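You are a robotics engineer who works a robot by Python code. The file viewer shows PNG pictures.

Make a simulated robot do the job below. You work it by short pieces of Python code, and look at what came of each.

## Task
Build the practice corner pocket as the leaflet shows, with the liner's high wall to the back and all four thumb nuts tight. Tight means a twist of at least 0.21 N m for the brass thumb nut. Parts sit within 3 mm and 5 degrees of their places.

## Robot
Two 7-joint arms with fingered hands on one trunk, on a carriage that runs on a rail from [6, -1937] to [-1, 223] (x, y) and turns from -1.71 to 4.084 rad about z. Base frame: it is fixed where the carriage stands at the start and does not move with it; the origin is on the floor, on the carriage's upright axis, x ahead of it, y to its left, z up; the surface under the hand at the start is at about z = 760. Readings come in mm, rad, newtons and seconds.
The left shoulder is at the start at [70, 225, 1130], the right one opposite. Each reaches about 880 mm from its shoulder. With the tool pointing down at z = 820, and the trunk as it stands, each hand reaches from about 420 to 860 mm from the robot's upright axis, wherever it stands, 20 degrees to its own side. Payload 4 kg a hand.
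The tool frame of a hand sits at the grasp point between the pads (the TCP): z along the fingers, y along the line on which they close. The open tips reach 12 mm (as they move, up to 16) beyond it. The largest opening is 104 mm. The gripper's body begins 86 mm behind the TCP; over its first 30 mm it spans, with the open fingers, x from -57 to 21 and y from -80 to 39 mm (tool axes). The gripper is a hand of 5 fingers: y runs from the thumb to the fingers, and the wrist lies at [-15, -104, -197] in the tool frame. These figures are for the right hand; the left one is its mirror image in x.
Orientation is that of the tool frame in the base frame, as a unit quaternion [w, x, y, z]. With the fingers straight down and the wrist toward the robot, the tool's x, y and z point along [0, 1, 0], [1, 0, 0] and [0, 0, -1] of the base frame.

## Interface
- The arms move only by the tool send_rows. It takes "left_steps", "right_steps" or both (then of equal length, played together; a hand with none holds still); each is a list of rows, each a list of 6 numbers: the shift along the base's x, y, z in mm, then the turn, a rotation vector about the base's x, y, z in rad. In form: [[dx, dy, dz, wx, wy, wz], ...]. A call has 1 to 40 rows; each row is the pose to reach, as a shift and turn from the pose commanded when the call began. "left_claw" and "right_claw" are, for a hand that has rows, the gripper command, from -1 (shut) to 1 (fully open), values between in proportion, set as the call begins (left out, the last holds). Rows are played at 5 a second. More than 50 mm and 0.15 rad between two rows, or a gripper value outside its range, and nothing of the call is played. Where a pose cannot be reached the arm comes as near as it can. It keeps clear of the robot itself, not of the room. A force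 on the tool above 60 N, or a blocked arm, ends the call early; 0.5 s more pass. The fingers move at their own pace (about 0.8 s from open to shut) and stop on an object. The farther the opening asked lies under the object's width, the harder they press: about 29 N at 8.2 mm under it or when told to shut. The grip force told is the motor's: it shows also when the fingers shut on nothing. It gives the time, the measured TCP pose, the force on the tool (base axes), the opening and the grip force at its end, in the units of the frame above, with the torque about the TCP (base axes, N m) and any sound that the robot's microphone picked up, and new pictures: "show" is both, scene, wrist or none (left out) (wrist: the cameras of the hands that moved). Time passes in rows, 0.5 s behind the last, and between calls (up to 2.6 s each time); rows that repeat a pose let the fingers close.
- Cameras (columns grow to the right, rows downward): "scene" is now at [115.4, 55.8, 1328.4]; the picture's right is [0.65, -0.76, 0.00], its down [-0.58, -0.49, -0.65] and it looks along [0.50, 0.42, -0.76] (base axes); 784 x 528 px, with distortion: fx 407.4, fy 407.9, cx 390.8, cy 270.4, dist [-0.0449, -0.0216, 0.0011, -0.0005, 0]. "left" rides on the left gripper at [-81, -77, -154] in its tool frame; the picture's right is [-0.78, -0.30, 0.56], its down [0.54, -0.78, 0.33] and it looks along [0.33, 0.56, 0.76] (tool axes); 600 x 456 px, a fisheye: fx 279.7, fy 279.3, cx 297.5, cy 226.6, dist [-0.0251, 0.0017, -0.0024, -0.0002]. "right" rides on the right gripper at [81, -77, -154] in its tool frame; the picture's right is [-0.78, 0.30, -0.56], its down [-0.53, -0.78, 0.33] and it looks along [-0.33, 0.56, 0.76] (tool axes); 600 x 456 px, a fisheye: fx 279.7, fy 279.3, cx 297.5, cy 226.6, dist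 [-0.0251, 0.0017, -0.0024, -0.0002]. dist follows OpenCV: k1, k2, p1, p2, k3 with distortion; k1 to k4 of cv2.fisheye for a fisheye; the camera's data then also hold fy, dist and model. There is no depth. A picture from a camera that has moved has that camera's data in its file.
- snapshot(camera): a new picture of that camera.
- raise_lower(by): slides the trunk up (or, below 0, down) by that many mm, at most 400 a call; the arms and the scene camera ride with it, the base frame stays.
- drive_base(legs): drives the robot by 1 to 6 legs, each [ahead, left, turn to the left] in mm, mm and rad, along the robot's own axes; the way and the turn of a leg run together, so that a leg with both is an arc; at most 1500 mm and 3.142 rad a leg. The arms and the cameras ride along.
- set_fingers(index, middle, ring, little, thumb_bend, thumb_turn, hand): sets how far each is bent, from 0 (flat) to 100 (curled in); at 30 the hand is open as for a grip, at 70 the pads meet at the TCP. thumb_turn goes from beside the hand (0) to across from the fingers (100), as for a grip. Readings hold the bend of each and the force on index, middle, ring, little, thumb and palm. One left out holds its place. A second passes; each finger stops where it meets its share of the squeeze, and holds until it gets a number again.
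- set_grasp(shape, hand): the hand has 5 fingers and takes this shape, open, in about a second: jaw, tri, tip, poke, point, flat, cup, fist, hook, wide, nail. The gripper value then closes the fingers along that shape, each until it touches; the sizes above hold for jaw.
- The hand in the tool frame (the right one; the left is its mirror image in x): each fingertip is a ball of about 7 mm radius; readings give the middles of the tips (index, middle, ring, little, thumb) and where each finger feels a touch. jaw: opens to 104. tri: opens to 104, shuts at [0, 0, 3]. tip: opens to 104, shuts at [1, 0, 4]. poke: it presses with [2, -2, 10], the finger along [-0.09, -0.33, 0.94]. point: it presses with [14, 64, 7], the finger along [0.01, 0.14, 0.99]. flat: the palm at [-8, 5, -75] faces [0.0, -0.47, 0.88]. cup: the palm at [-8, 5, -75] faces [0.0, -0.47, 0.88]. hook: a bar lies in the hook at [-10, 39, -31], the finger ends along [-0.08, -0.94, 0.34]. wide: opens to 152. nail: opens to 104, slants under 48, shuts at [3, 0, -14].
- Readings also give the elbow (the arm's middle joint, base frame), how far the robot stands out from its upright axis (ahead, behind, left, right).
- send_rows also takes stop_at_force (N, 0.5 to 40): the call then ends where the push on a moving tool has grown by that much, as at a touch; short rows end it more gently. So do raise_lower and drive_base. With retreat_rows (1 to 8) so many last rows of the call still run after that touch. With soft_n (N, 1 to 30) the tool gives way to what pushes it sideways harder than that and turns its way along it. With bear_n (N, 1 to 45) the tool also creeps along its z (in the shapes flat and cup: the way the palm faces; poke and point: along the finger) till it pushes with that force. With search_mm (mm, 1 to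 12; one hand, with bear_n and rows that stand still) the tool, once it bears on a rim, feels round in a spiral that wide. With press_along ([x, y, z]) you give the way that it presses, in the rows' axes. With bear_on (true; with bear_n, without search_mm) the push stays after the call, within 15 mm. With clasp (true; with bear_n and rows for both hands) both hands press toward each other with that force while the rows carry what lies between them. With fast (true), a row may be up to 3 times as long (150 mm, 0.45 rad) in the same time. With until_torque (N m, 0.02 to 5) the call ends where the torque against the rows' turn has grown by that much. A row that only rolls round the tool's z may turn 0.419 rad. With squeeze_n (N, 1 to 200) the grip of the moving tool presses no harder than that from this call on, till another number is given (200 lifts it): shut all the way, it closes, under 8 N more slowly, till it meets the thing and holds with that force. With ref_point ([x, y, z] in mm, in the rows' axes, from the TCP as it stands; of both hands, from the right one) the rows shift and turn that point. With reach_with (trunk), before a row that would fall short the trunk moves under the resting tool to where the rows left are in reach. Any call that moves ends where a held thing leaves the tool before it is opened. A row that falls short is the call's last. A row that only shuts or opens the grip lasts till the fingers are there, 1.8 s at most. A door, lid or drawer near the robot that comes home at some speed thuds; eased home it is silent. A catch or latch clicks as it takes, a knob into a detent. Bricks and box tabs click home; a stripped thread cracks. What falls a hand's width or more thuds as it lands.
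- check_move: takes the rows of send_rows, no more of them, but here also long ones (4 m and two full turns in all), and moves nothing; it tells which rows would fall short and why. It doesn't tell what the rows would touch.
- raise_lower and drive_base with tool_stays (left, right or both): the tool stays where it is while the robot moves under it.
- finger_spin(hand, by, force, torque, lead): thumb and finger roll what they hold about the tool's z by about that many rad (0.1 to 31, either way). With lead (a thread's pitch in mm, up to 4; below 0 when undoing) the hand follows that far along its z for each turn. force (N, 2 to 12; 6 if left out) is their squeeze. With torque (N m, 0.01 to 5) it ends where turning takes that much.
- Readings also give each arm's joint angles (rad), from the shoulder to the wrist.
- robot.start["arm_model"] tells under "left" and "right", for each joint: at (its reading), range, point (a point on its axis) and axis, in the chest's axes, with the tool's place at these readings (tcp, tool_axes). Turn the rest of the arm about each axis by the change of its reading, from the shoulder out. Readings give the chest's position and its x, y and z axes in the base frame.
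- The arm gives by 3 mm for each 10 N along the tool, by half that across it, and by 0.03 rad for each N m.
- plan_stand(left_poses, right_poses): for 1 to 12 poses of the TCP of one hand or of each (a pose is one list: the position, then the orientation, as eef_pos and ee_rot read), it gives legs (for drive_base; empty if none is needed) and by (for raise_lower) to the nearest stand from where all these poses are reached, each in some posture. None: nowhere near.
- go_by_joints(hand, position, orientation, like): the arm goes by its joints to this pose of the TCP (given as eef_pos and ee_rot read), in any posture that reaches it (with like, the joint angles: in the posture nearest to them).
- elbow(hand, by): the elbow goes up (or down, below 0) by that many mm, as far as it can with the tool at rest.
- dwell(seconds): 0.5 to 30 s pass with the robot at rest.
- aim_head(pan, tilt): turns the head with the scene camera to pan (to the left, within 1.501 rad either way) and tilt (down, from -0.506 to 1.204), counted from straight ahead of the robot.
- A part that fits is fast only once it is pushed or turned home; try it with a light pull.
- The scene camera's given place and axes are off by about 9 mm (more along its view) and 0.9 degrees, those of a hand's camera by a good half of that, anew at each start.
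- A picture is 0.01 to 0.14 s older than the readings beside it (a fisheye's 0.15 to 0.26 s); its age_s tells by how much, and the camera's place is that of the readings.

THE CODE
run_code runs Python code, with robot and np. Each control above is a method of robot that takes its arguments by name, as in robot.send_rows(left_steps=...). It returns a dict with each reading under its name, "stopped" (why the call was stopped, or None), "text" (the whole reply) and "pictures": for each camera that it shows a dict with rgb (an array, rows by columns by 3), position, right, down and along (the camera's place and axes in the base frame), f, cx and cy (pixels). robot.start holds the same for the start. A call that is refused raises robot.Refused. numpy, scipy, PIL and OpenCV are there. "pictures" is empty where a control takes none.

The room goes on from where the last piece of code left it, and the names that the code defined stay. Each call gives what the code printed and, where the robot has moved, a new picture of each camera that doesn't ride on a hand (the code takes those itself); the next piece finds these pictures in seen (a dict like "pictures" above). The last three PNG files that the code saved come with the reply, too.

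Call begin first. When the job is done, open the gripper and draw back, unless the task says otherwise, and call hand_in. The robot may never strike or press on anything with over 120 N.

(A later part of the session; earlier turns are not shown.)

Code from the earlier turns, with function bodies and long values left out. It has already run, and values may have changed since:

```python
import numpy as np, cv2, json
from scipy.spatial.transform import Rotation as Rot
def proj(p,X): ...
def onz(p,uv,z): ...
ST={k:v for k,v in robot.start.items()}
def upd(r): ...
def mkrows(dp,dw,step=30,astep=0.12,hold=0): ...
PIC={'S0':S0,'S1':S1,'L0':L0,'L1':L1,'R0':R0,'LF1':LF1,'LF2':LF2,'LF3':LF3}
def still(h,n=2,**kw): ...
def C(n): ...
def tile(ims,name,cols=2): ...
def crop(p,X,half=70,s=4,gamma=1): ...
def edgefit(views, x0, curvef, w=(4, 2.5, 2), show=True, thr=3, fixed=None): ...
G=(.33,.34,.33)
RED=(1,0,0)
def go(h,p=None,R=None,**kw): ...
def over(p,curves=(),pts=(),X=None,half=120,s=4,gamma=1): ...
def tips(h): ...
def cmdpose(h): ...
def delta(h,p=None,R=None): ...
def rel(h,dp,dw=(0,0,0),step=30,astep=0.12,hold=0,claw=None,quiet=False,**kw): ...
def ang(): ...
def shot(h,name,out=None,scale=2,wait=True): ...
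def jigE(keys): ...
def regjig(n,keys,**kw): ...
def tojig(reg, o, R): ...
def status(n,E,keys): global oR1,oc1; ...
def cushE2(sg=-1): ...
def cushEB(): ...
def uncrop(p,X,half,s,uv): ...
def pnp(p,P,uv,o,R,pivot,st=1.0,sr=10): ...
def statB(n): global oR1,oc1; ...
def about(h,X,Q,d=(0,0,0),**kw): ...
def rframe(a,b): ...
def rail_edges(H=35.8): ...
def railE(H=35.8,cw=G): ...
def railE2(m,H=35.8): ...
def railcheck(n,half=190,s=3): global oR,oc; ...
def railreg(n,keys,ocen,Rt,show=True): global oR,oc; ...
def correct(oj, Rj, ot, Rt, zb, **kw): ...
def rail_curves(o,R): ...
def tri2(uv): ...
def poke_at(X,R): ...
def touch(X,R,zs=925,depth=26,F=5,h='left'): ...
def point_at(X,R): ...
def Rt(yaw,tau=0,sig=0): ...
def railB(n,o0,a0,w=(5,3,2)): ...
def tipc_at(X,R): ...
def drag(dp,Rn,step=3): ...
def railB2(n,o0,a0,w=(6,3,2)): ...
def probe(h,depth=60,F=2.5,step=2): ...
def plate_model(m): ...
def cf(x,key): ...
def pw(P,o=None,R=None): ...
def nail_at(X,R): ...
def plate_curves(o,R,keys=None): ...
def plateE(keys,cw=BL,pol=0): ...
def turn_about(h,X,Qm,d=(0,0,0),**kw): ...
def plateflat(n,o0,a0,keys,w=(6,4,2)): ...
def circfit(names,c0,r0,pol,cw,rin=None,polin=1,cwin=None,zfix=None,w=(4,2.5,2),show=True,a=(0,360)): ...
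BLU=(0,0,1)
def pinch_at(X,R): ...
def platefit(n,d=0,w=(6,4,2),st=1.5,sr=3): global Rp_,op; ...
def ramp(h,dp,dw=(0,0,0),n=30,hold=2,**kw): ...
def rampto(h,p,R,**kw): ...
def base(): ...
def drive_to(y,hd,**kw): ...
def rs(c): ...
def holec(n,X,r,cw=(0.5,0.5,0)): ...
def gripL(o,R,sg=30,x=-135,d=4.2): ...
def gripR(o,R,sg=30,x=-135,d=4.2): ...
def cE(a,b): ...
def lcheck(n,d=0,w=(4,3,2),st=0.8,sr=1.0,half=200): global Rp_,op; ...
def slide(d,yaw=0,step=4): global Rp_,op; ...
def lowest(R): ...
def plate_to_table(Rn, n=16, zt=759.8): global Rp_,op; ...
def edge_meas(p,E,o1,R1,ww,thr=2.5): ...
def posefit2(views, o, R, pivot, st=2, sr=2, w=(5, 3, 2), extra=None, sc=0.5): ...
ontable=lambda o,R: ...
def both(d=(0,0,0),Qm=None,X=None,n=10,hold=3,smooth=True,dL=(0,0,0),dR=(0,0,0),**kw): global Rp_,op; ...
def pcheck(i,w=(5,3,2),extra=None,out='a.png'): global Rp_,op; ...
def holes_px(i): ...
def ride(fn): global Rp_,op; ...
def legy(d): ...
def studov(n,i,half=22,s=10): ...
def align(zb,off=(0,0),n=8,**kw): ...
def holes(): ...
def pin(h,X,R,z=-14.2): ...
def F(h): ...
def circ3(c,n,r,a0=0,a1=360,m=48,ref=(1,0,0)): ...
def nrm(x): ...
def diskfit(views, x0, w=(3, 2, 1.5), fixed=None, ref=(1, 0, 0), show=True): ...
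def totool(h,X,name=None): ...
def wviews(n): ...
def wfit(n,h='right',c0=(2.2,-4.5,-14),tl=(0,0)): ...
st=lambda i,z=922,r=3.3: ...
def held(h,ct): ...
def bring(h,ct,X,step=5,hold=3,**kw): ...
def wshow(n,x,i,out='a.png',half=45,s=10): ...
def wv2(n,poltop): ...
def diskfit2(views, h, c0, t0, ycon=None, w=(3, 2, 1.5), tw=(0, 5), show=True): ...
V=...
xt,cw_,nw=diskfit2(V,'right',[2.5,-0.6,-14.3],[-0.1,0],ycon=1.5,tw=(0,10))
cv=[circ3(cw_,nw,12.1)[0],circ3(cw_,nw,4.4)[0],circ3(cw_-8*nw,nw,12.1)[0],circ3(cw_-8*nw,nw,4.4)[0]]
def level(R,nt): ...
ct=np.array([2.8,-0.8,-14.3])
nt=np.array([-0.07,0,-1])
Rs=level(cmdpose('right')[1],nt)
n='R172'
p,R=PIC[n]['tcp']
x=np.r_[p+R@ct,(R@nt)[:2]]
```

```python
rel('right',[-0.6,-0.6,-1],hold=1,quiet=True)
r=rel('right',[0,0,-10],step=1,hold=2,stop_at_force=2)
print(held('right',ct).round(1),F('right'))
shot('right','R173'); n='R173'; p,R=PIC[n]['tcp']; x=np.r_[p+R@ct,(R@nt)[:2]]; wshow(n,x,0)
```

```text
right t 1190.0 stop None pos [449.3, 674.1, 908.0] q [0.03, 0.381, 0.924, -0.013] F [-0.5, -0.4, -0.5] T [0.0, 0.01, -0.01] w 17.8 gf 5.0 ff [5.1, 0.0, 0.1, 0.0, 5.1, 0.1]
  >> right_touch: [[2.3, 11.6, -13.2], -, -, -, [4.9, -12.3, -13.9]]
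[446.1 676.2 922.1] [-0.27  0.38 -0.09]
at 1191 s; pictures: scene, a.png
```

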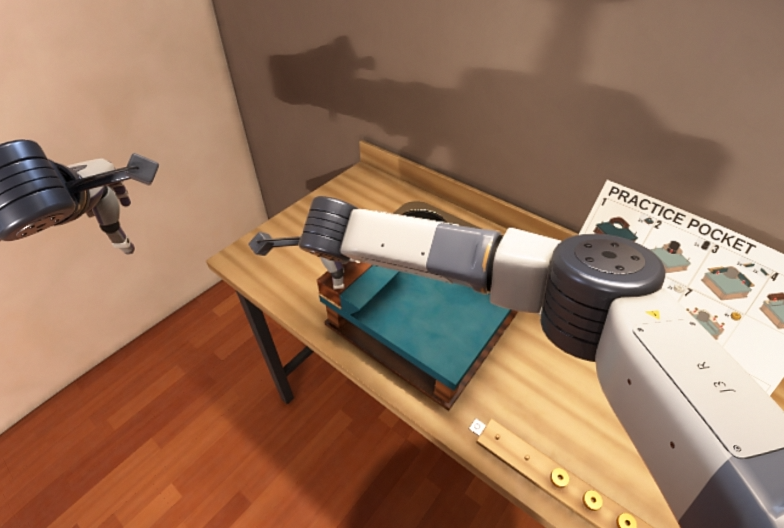

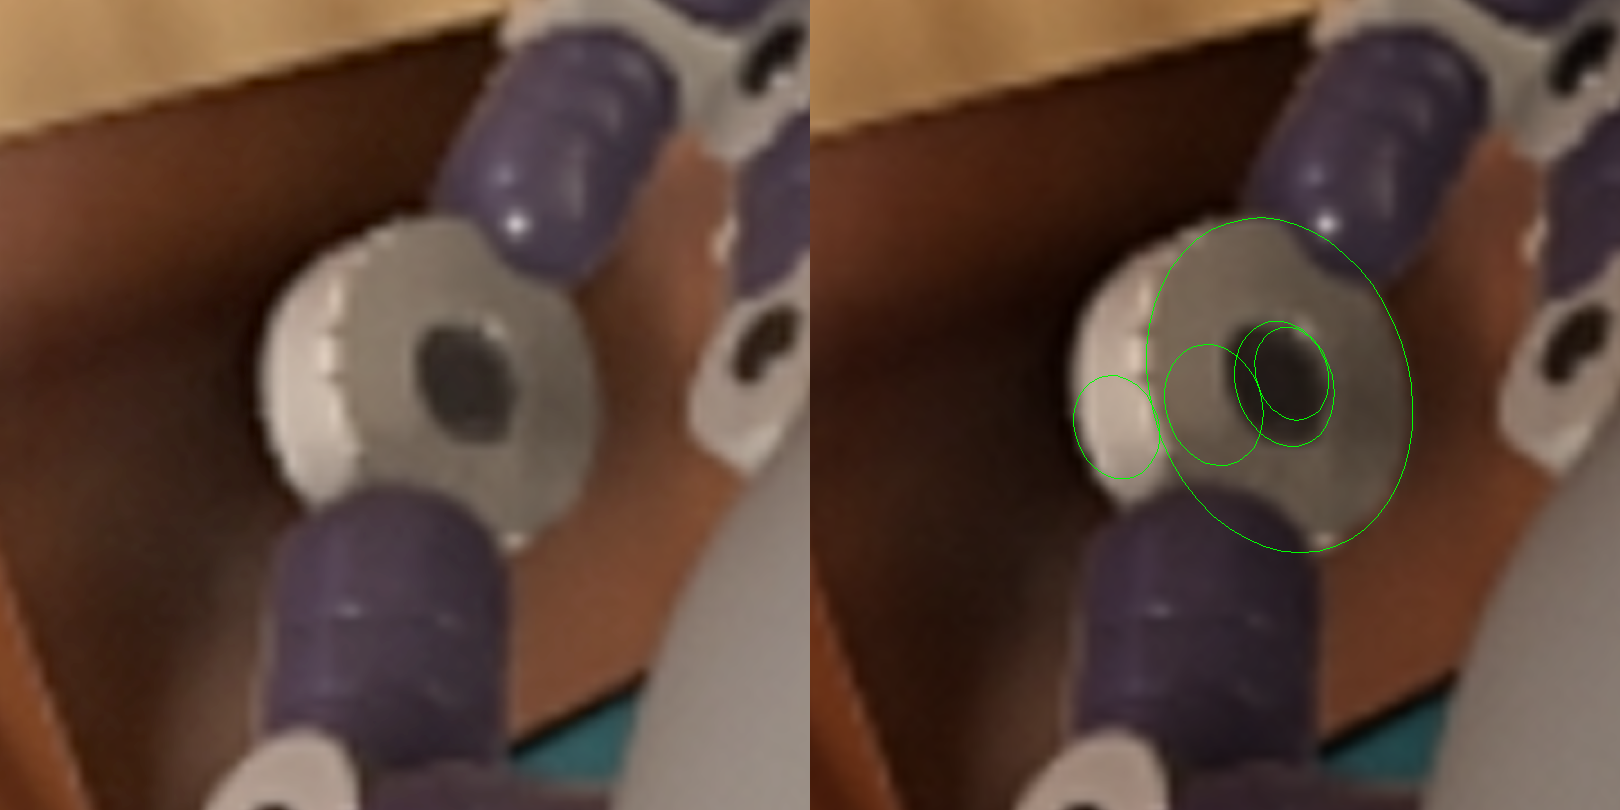

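```python
r=rel('right',[0,0,-16],step=1.5,hold=2,stop_at_force=2.5)
print(held('right',ct).round(1),F('right'))
if held('right',ct)[2]<912:
    rel('right',[0,0,0.8],hold=4,claw=-0.22)
    rel('right',[0,0,30],step=8,hold=1)
    rel('right',[15,-35,10],step=15,hold=1)
    shot('right','R174')
    x=np.array([447.3,677.3,909,0,0]); wshow('R174',x,0)
```

```text
right t 1193.4 stop stopped in row 11 (right hand): the force on the tool changed by as much as was asked; the commanded pose now lies on the row's line, as far along as the tool got pos [449.1, 675.1, 896.5] q [0.031, 0.382, 0.923, -0.013] F [-0.4, 0.3, 1.4] T [-0.02, -0.01, 0.0] w 18.4 gf 5.0 ff [6.3, 0.0, 0.0, 0.0, 4.8, 0.0]
  >> right_touch: [[3.0, 11.5, -11.8], -, -, -, [3.1, -11.3, -15.4]] | stopped in row 11 (right hand): the force on the tool changed by as much as was asked; the commanded pose now lies on the row's line, as far along as the tool got
[445.9 677.2 910.6] [-0.45 -0.27 -0.4 ]
right t 1195.7 stop None pos [448.6, 674.9, 896.8] q [0.031, 0.382, 0.923, -0.013] F [0.0, 0.2, 0.2] T [0.0, 0.02, 0.03] w 41.2 gf 0.0 ff [0.2, 0.0, 0.0, 0.0, 0.0, 0.0]
right t 1196.9 stop None pos [448.2, 673.6, 926.1] q [0.031, 0.382, 0.923, -0.013] F [-0.4, 0.3, -0.5] T [0.0, 0.0, 0.0] w 41.1 gf 0.1 ff [0.0, 0.1, 0.1, 0.1, 0.0, 0.1]
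right t 1198.2 stop None pos [464.8, 639.3, 934.8] q [0.031, 0.382, 0.923, -0.013] F [-0.1, -0.4, -0.6] T [-0.02, 0.02, 0.0] w 41.1 gf 0.0 ff [0.0, 0.0, 0.0, 0.0, 0.1, 0.1]
at 1199 s; pictures: scene, a.png
```

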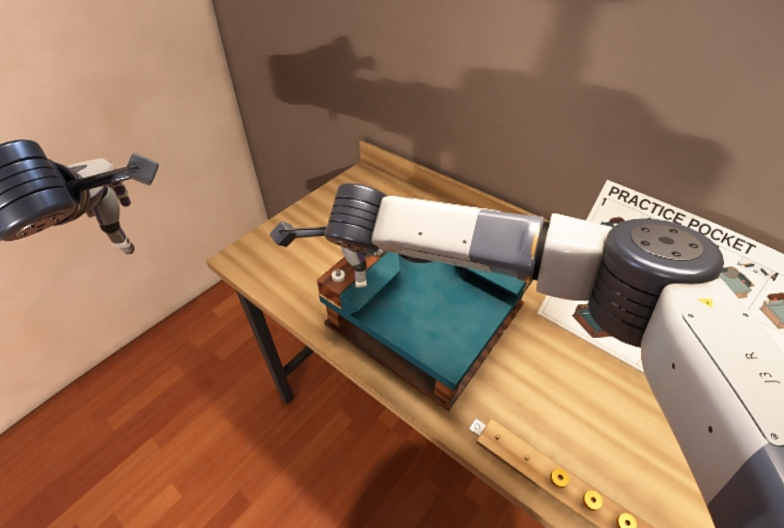

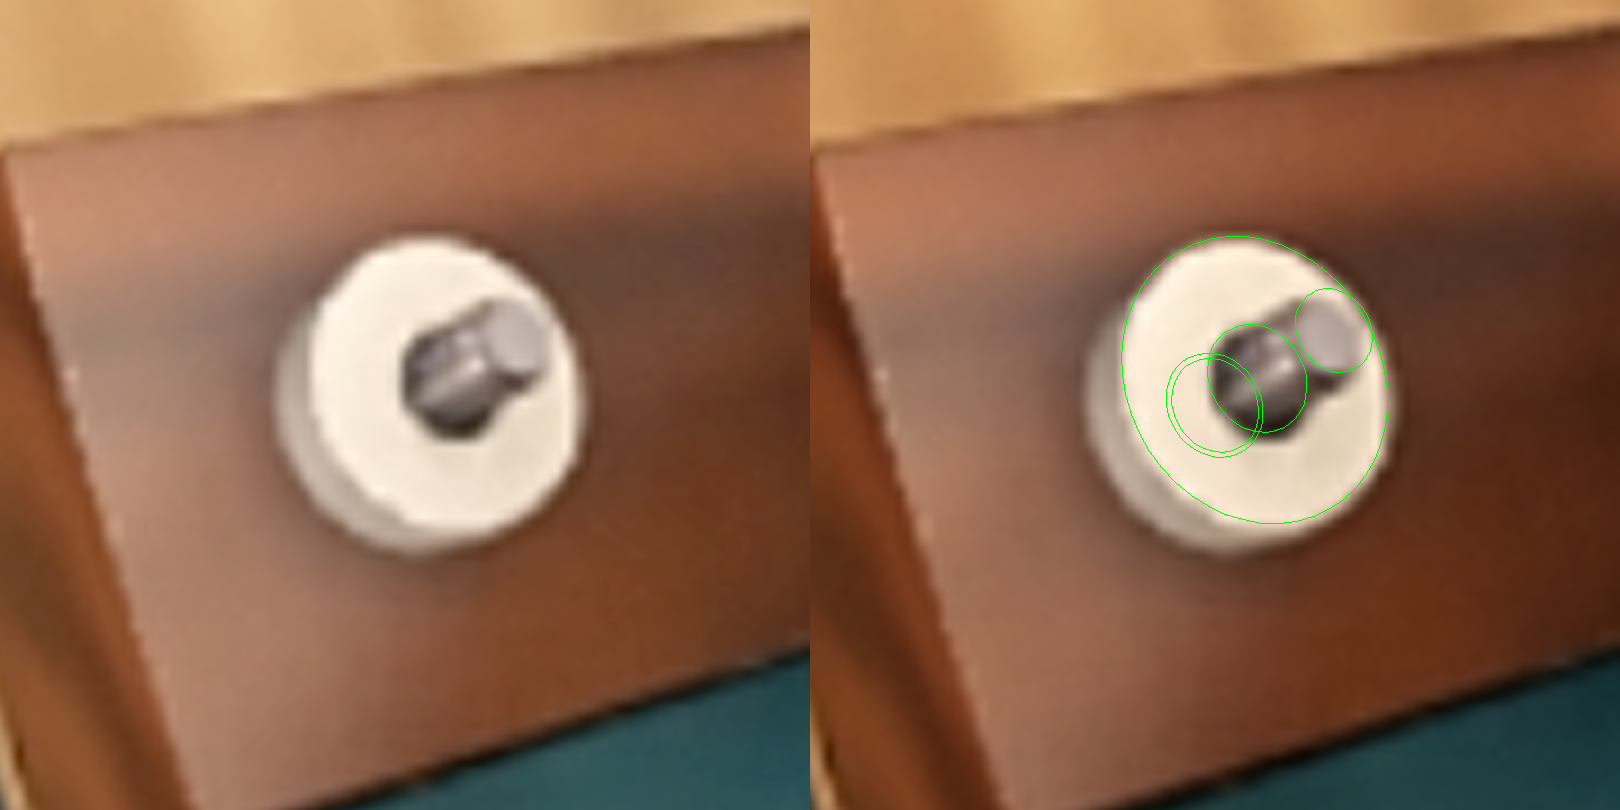

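```python
go('right',[470,330,960],Rt(5,0,0),step=40)
upd(robot.set_grasp(shape='tip',hand='right')); still('right',3,right_claw=-0.1)
print(ST['right_fingertips'],ST['right_grip_width'])
for y in (200,144,89,34):
  for yaw in (0,-20,-40):
    Rr=Rt(yaw,0,0)
    r=robot.check_move(right_steps=mkrows(*delta('right',[430,y,783],Rr))); print(y,yaw,r['text'].split('\n')[0][:200])
```

```text
right t 1200.9 stop None pos [472.0, 329.8, 960.7] q [0.001, 0.676, 0.737, 0.0] F [-0.5, -0.3, -1.0] T [-0.03, 0.02, -0.01] w 41.1 gf 0.1 ff [0.0, 0.0, 0.0, 0.0, 0.0, 0.0]
  elbow [514.1, 18.9, 1180.8] q [1.339, 0.773, -1.621, 2.272, -2.426, 1.787, -1.178] chest [-1.0, 214.7, 1240.2]
[[0.3, 30.5, 4.2], [-8.8, -4.1, -47.0], [-24.9, -6.5, -55.6], [-37.0, -8.3, -62.2], [-0.3, -30.5, 3.2]] 46.3
200 0 every row is in reach
200 -20 every row is in reach
200 -40 every row is in reach
144 0 right hand would fall short: row 8, 9 (row 8: joint 3, 5 at its end (1 is at the shoulder); short by 21.0 mm and 0.017 rad; another posture of the arm reaches the last pose; with reach_with the robot 
144 -20 every row is in reach
144 -40 every row is in reach
89 0 right hand would fall short: row 8, 9, 10, 11 (row 8: joint 3, 5 at its end (1 is at the shoulder); short by 20.0 mm and 0.017 rad; another posture of the arm reaches the last pose; with reach_with th
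89 -20 right hand would fall short: row 11 (row 11: joint 3, 5 at its end (1 is at the shoulder); short by 20.0 mm and 0.017 rad; another posture of the arm reaches the last pose; with reach_with the robot l
89 -40 every row is in reach
34 0 right hand would fall short: row 7, 8, 9, 10, 11, 12 (row 7: joint 3, 5 at its end (1 is at the shoulder); short by 7.0 mm and 0.0 rad; another posture of the arm reaches the last pose; with reach_wit
34 -20 right hand would fall short: row 9, 10, 11, 12 (row 9: joint 3, 5 at its end (1 is at the shoulder); short by 9.0 mm and 0.0 rad; another posture of the arm reaches the last pose; with reach_with the 
34 -40 every row is in reach
at 1204 s; pictures: scene
```

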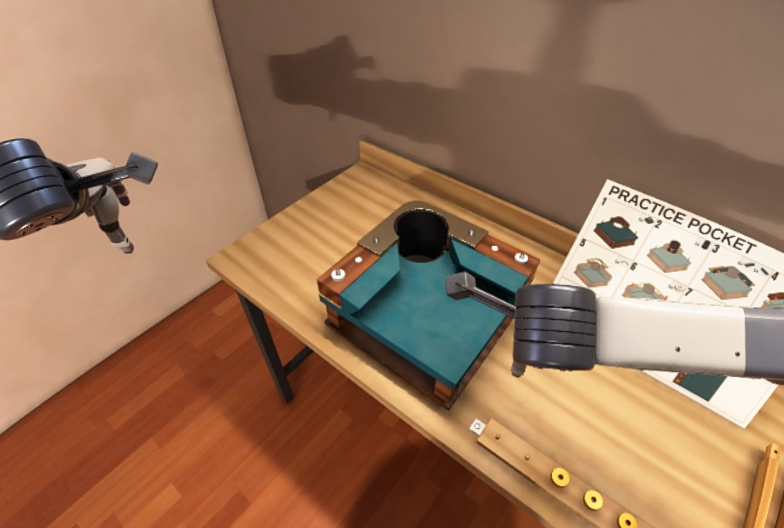

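```python
Rn=Rt(-30,0,0)
go('right',[440,280,880],Rt(-15,0,0),step=40)
go('right',[445,175,815],Rn,step=30,hold=2)
shot('right','R175','b.png')
tile([crop(C('R175'),[430.2,199.6,780],half=36,s=11,gamma=0.8),crop(C('R167'),[430.2,199.6,780],half=36,s=11,gamma=0.7)],'a.png')
```

```text
right t 1204.8 stop None pos [439.3, 280.2, 878.9] q [-0.001, 0.794, 0.608, -0.001] F [-1.0, 0.6, -0.5] T [0.02, -0.03, -0.02] w 46.3 gf 0.0 ff [0.0, 0.1, 0.1, 0.1, 0.1, 0.0]
  elbow [513.6, 42.6, 1171.6] q [1.356, 0.695, -1.96, 2.265, -2.417, 1.822, -0.613] chest [-0.9, 215.0, 1239.9]
right t 1206.5 stop None pos [447.3, 176.3, 815.2] q [0.0, 0.866, 0.5, 0.0] F [-0.1, -0.1, 0.7] T [0.01, 0.01, -0.02] w 46.3 gf 0.0 ff [0.1, 0.0, 0.0, 0.0, 0.0, 0.0]
  elbow [499.2, -23.7, 1164.3] q [1.265, 0.888, -2.145, 2.255, -2.552, 1.719, -0.389] chest [-1.5, 215.2, 1241.2]
at 1207 s; pictures: scene, b.png, a.png
```

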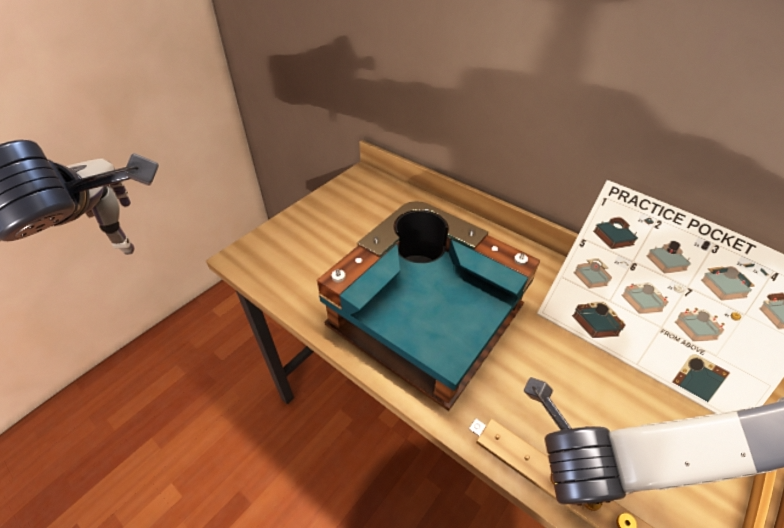

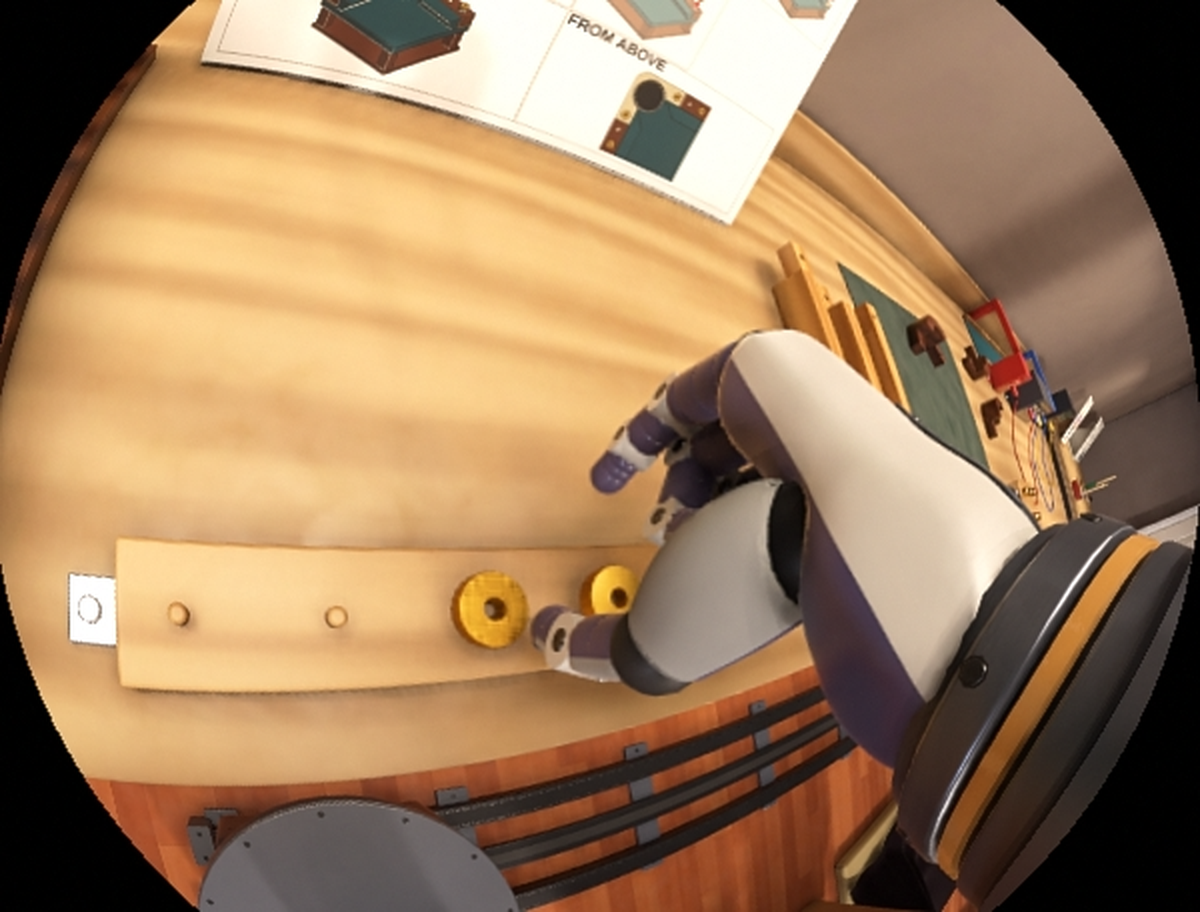

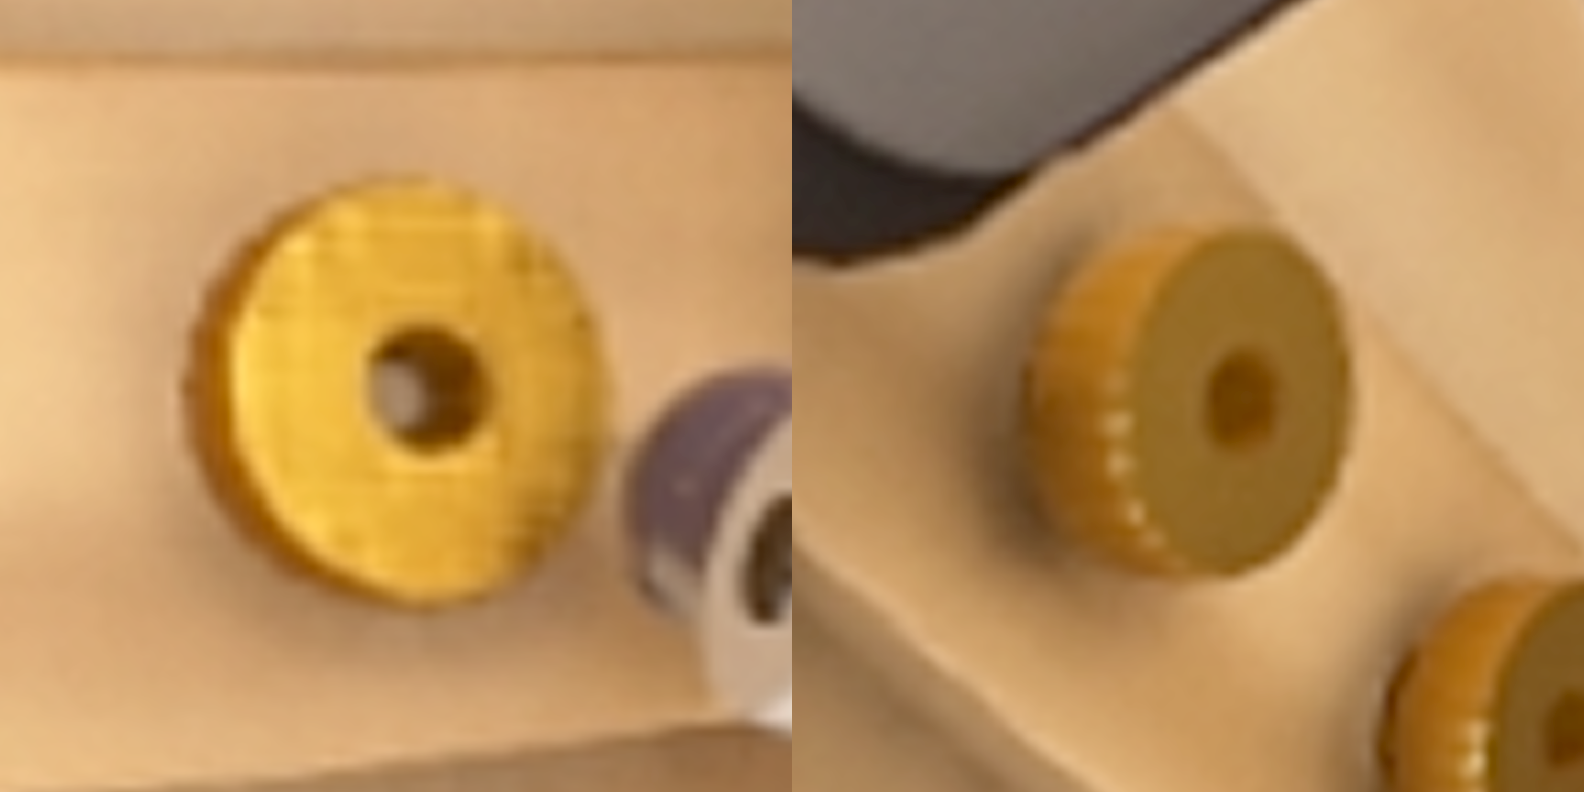

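```python
YEL=(0.5,0.5,-1)
def cf(x,k):
    if k[0]=='t': return circ3([x[0],x[1],x[2]],[0,0,1],x[3],k[1],k[2],k[3])
    if k[0]=='h': return circ3([x[0],x[1],x[2]],[0,0,1],x[4],k[1],k[2],k[3])
    if k[0]=='b': return circ3([x[0],x[1],x[2]-x[5]],[0,0,1],x[3],k[1],k[2],k[3])
V=[(C('R175'),('t',190,400,30),-1,YEL),(C('R175'),('h',0,360,24),1,RED),(C('R175'),('b',70,170,20),1,G),(C('R167'),('t',220,380,30),1,G),(C('R167'),('h',0,360,24),1,G),(C('R167'),('b',50,190,20),-1,YEL)]
xn=edgefit(V,[430.2,199.6,785.9,14.5,4.2,10],cf,w=(2.5,2,1.5))
cv=[cf(xn,(k,0,360,60))[0] for k in 'thb']+[circ3([xn[0],xn[1],771.3],[0,0,1],10)[0]]
tile([over(C(n),cv,X=[430.2,199.6,780],half=36,s=11,gamma=0.8) for n in ('R175','R167')],'a.png')
```

```text
fit [430.02 199.82 785.36  13.43   4.19   8.3 ] rms 0.36 [(30, 0.13), (24, -0.1), (20, -0.14), (30, -0.12), (24, 0.2), (19, 0.13)]
at 1207 s; pictures: a.png
```

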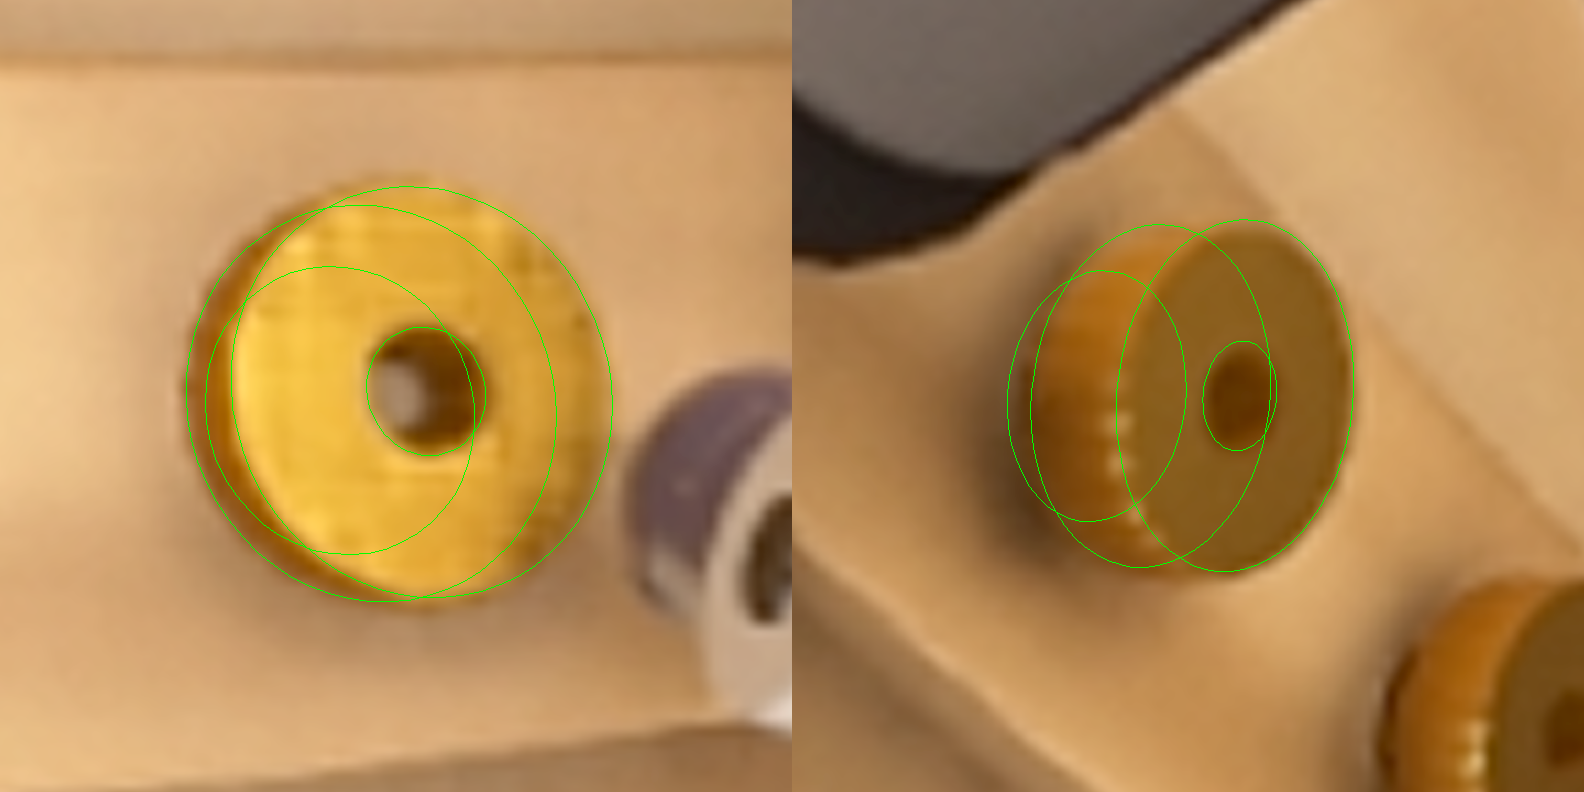

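```python
N1=np.array([430.1,199.7,785.5])
PT=np.array([0.5,-0.3,3.7])
go('right',N1+[0,0,14]-Rn@PT,Rn,step=10,hold=2)
bring('right',PT,N1+[0,0,-3.8],step=3,hold=3,stop_at_force=2.5)
shot('right','R176')
def nview(n,ph=1): return [(n,(0,4.2,0,360,24),1,RED),(n,(0,13.6,50,130,16),-1,G),(n,(0,13.8,230,310,16),-1,YEL)]
xt,cw_,nw=diskfit2(nview('R176'),'right',totool('right',N1,'R176'),[0,0],tw=(20,20)); print(cw_,tips('right')[[0,4]].round(1))
def nshow(n,c,nw,out='a.png',i=None,half=45,s=9,gamma=0.8):
    cv=[circ3(c,nw,13.8)[0],circ3(c,nw,4.2)[0],circ3(c-9*nw,nw,13.8)[0]]+([st(i),st(i,909,4)] if i is not None else [])
    tile([crop(C(n),c-[0,0,5],half=half,s=s,gamma=gamma),over(C(n),cv,X=c-[0,0,5],half=half,s=s,gamma=gamma)],out)
nshow('R176',cw_,nw)
```

```text
right t 1208.4 stop None pos [431.3, 196.7, 803.0] q [0.001, 0.867, 0.499, 0.0] F [1.0, -0.3, 0.5] T [0.0, 0.02, 0.06] w 46.3 gf 0.1 ff [0.0, 0.0, 0.0, 0.1, 0.1, 0.0]
  elbow [502.3, 6.5, 1144.3] q [1.215, 0.785, -2.117, 2.215, -2.525, 1.759, -0.333] chest [-1.4, 214.8, 1241.2]
right t 1210.4 stop None pos [429.6, 198.7, 785.0] q [0.001, 0.866, 0.5, -0.001] F [0.1, -0.8, 0.4] T [0.02, 0.01, -0.01] w 46.3 gf 0.0 ff [0.1, 0.0, 0.0, 0.1, 0.0, 0.1]
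fit [-7.81  8.38 16.5  -0.    0.01] rms 0.46 [(24, 0.39), (16, -0.12), (0, None)]
[433.551 187.864 768.661] [[456.3 183.8 781. ]
 [403.1 213.8 782. ]]
at 1211 s; pictures: scene, a.png
```

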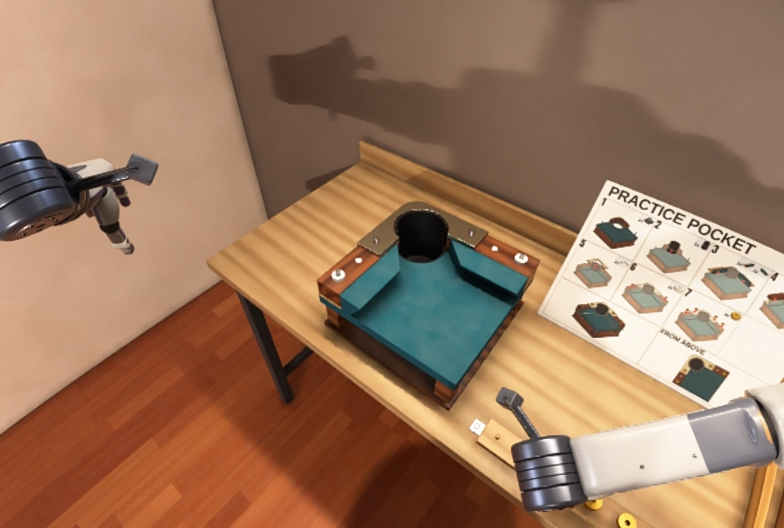

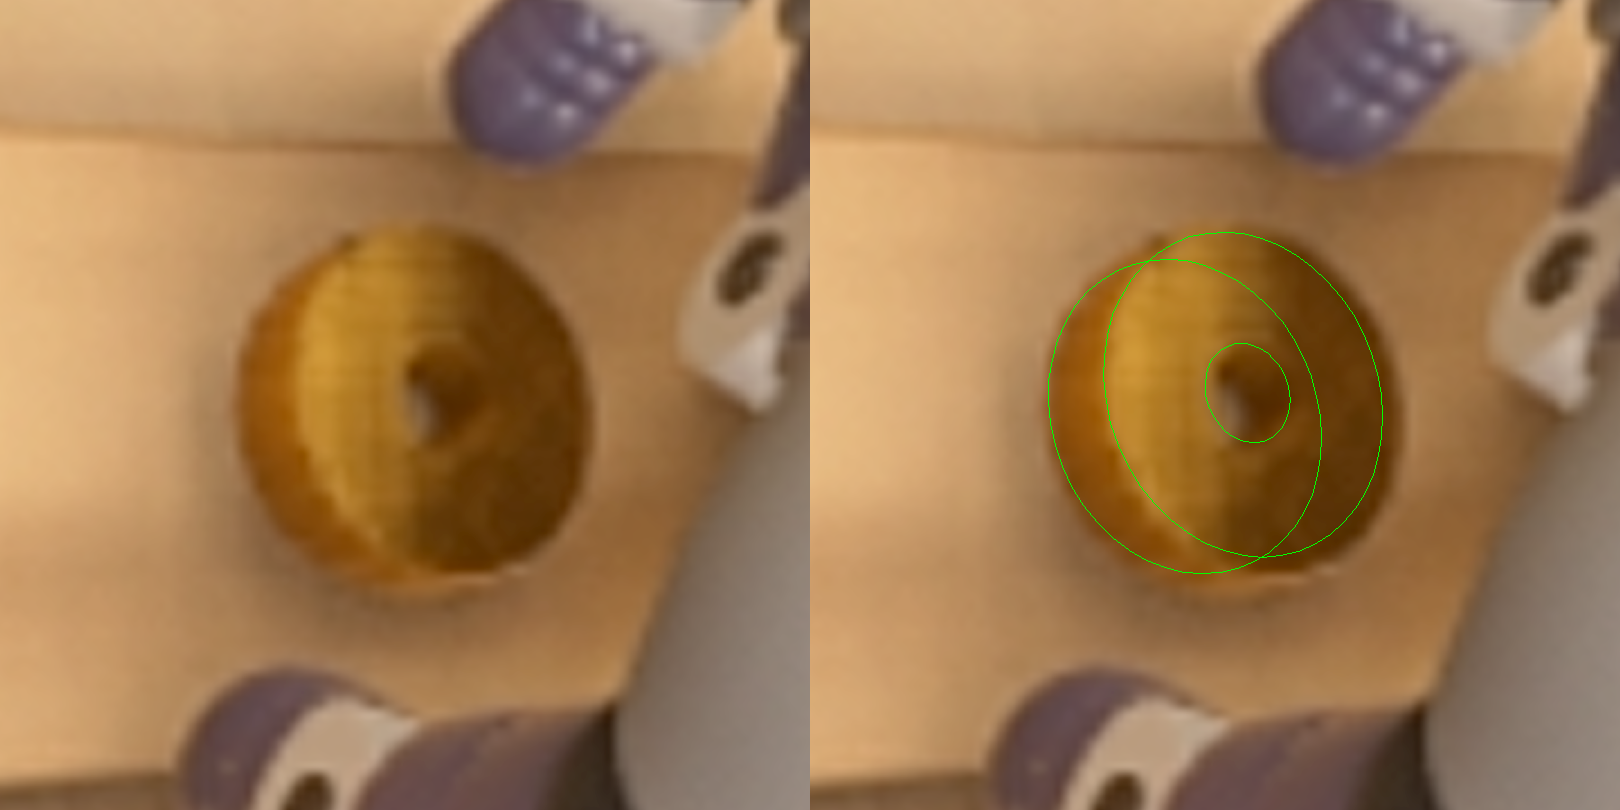

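```python
def nsil(n,cw=BLU,pol=1,full=False):
    a=(-30,30) if not full else (-70,70)
    return [(n,(-0.3,13.9,270+a[0]-15,270+a[1]+35,20),pol,cw),(n,(-8.7,13.9,90+a[0]+5,90+a[1]+35,20),pol,cw)]
def nfit(n,h,c0,t0=(0,0),zw=0,tw=(20,20),views=None,w=(3,2,1.5),yw=0,show=True):
    p,R=PIC[n]['tcp']; views=views or nsil(n)
    def cf(x,k):
        nn=R@np.array([x[3],x[4],-1.]); nn/=np.linalg.norm(nn)
        return circ3(p+R@x[:3]+nn*k[0],nn,k[1],k[2],k[3],k[4],R[:,1])
    x=edgefit([(C(n_),k,p_,cw) for n_,k,p_,cw in views],np.r_[c0,t0].astype(float),cf,w=w,show=show,fixed=[0,yw,zw,tw[0],tw[1]])
    nn=R@np.array([x[3],x[4],-1.]); nn/=np.linalg.norm(nn)
    return x,p+R@x[:3],nn
xt,cw_,nw=nfit('R176','right',totool('right',N1,'R176'),zw=10,tw=(100,100),views=nsil('R176',full=True)); print(cw_)
xt,cw_,nw=nfit('R176','right',totool('right',N1,'R176'),zw=0,tw=(100,100),views=nsil('R176',full=True)); print(cw_)
nshow('R176',cw_,nw)
```

```text
fit [-0.14  0.03 -0.36 -0.    0.  ] rms 0.42 [(19, 0.48), (18, 0.4)]
[430.178 198.728 785.492]
fit [-2.49  2.14  4.36  0.    0.  ] rms 0.27 [(19, -0.03), (18, -0.04)]
[430.83  195.625 780.785]
at 1211 s; pictures: a.png
```

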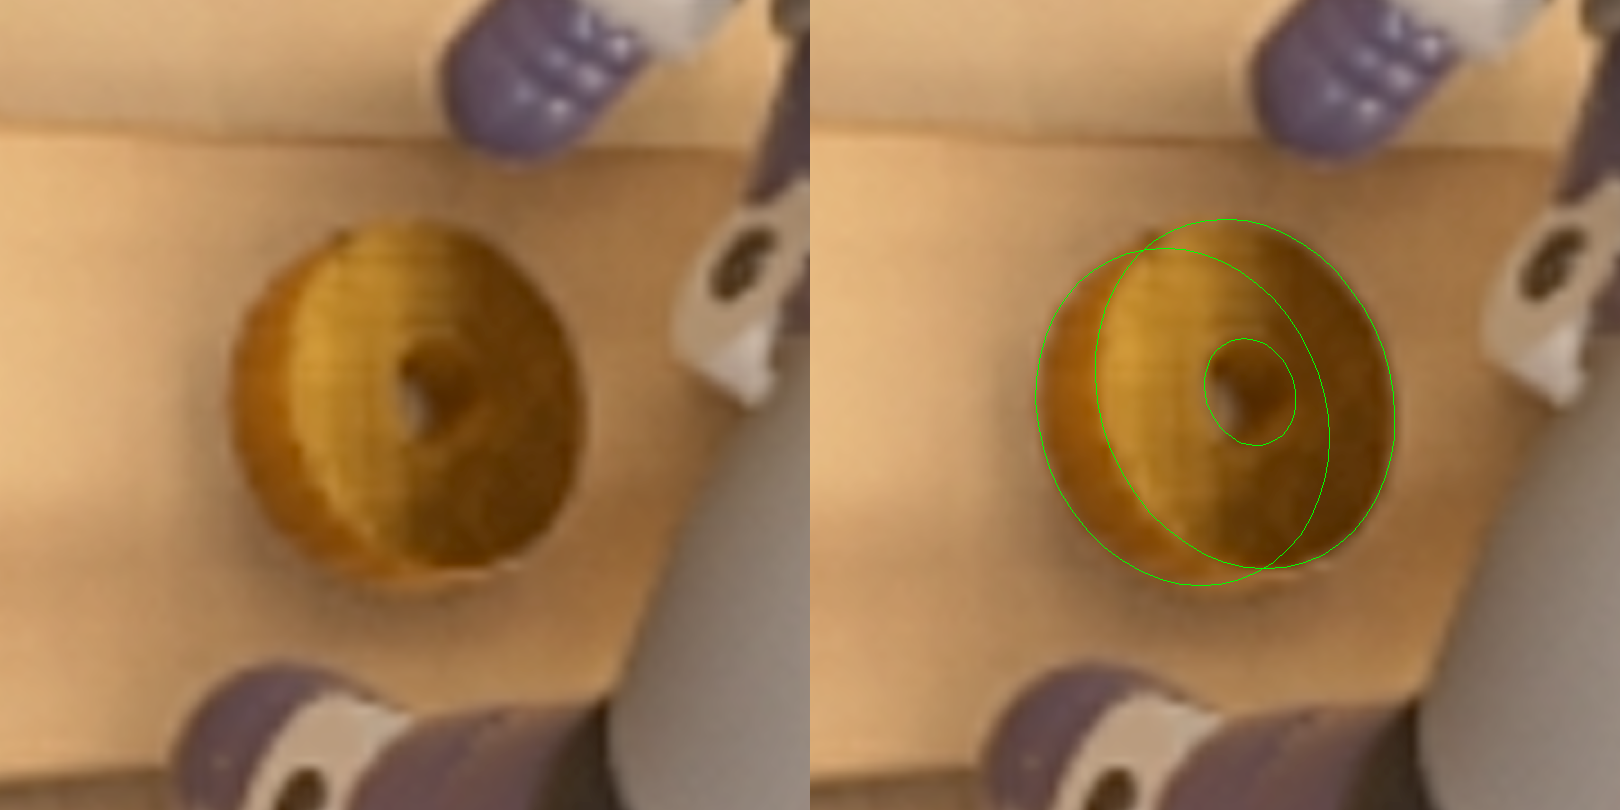

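```python
def nsil(n,cw=BLU,pol=1,full=False,r=13.6):
    a=(-30,30) if not full else (-70,70)
    return [(n,(-0.3,r,270+a[0]-15,270+a[1]+35,20),pol,cw),(n,(-8.7,r,90+a[0]+5,90+a[1]+35,20),pol,cw)]
rel('right',[0,0,0],hold=7,claw=-1,squeeze_n=6)
print(ST['right_fingertips'],ST['right_touch'])
shot('right','R177'); xt,cw_,nw=nfit('R177','right',totool('right',N1,'R177'),zw=10,tw=(10,10)); print(cw_)
rel('right',[0,0,12],step=3,hold=1)
rel('right',[0,0,20],step=8,hold=1)
shot('right','R178'); xt,cw_,nw=nfit('R178','right',xt[:3],zw=10,tw=(1,1)); print(cw_,ST['right_fingertips'])
nshow('R178',cw_,nw)
```

```text
right t 1214.0 stop None pos [429.7, 198.7, 785.0] q [0.001, 0.866, 0.5, -0.001] F [1.0, -0.5, -0.1] T [-0.03, 0.0, 0.01] w 24.5 gf 5.9 ff [4.8, 0.0, 0.0, 0.0, 4.8, 0.1]
  >> right_touch: [[0.5, 14.4, 3.6], -, -, -, [1.5, -12.7, 3.4]]
[[-0.3, 18.5, 4.0], [-7.4, -2.6, -58.1], [-24.5, -5.8, -64.7], [-36.5, -6.1, -69.8], [0.4, -18.7, 2.1]] [[0.5, 14.4, 3.6], None, None, None, [1.5, -12.7, 3.4]]
fit [-0.22  0.93 -0.57  0.    0.04] rms 0.25 [(20, 0.06), (20, 0.15)]
[430.957 198.152 785.501]
right t 1215.7 stop None pos [428.6, 197.9, 796.6] q [0.0, 0.866, 0.5, -0.001] F [-0.1, -0.4, -1.5] T [0.02, 0.03, -0.01] w 24.5 gf 6.6 ff [4.8, 0.1, 0.1, 0.0, 4.9, 0.0]
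  >> right_touch: [[-0.5, 13.8, 4.1], -, -, -, [0.9, -12.6, 2.9]]
right t 1216.7 stop None pos [429.3, 198.9, 815.5] q [0.001, 0.866, 0.5, -0.001] F [-0.7, 0.6, -1.6] T [0.06, 0.0, -0.03] w 24.5 gf 6.2 ff [4.8, 0.1, 0.0, 0.1, 4.7, 0.1]
  >> right_touch: [[0.1, 14.0, 4.5], -, -, -, [0.3, -13.3, 3.1]]
fit [-0.22  0.95 -0.56  0.    0.06] rms 0.24 [(20, 0.09), (20, 0.06)]
[430.544 198.195 816.657] [[-0.3, 18.5, 4.0], [-7.4, -2.6, -58.1], [-24.9, -4.6, -64.7], [-36.6, -4.4, -70.7], [0.4, -18.7, 2.1]]
at 1217 s; pictures: scene, a.png
```

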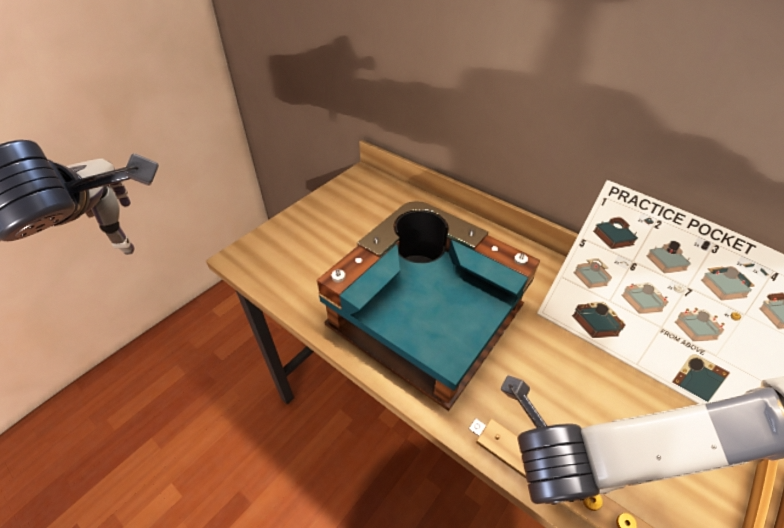

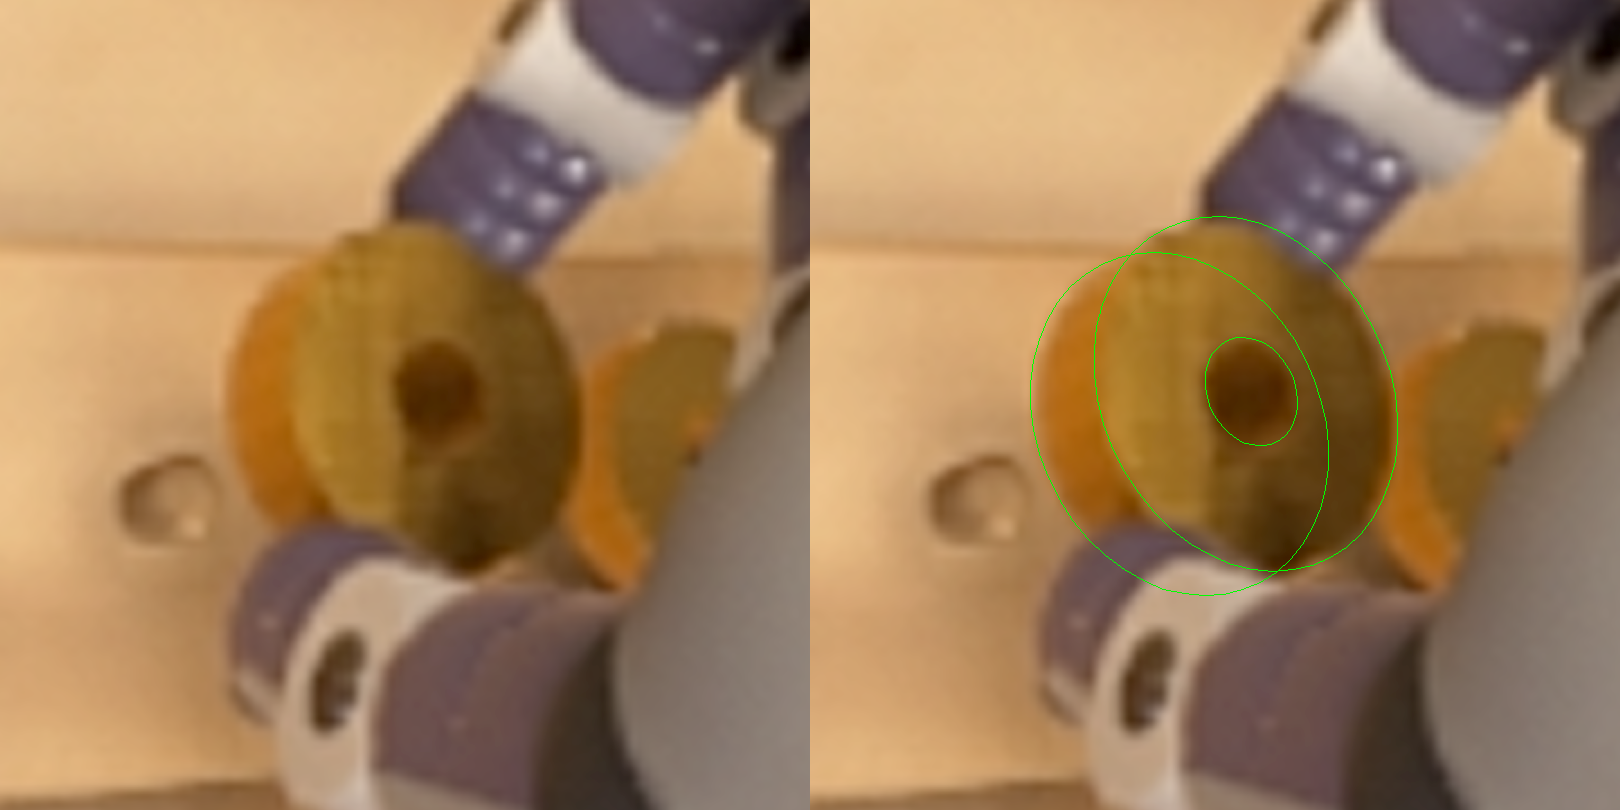

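```python
ct=np.array([-0.2,0.7,-0.5])
go('right',[470,240,900],None,step=25)
go('right',[600,330,965],Rt(-5,0,0),step=25)
Rs=Rt(15,0,0)
go('right',np.array([698,420,955])-Rs@ct,Rs,step=20,hold=2)
shot('right','R179')
print(ST['right_touch'],F('right'))
xt,cw_,nw=nfit('R179','right',ct,zw=10,tw=(1,1),views=nsil('R179',cw=YEL,pol=-1)); print(cw_)
nshow('R179',cw_,nw,i=3,half=60,s=7)
```

```text
right t 1218.9 stop None pos [470.0, 241.4, 899.9] q [0.001, 0.866, 0.5, -0.001] F [1.0, -0.4, -0.5] T [0.01, 0.0, 0.02] w 23.2 gf 5.9 ff [4.6, 0.0, 0.0, 0.0, 4.6, 0.0]
  >> right_touch: [[0.4, 13.1, 3.9], -, -, -, [1.1, -13.2, 3.2]]
  elbow [515.0, 10.0, 1199.6] q [1.424, 0.803, -1.939, 2.257, -2.265, 1.854, -0.496] chest [-1.4, 214.8, 1241.1]
right t 1220.9 stop None pos [601.0, 329.2, 968.4] q [0.002, 0.738, 0.675, -0.002] F [0.0, -0.1, -0.5] T [0.02, 0.0, -0.01] w 23.2 gf 5.8 ff [4.7, 0.1, 0.1, 0.0, 4.7, 0.1]
  >> right_touch: [[-0.4, 12.3, 3.9], -, -, -, [1.9, -12.4, 3.3]]
  elbow [518.1, 18.2, 1250.7] q [1.644, 0.791, -1.894, 1.918, -2.241, 1.494, -1.227] chest [-1.1, 215.3, 1238.2]
right t 1222.8 stop None pos [698.1, 420.0, 955.2] q [0.001, 0.61, 0.792, 0.001] F [-0.2, -0.8, -0.6] T [0.01, -0.02, 0.02] w 23.0 gf 5.6 ff [4.4, 0.0, 0.1, 0.0, 4.6, 0.0]
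  >> right_touch: [[-0.7, 13.0, 4.6], -, -, -, [1.0, -13.1, 3.4]]
  elbow [520.7, 81.7, 1246.2] q [1.618, 0.602, -1.908, 1.414, -2.152, 1.063, -1.745] chest [-1.1, 214.3, 1239.0]
[[-0.8, 12.8, 3.3], None, None, None, [0.5, -12.2, 2.8]] [ 0.17  0.19 -0.27]
fit [-0.84 -2.08 -0.5  -0.33 -0.16] rms 0.43 [(15, -0.05), (12, 0.04)]
[696.239 418.951 955.449]
at 1223 s; pictures: scene, a.png
```

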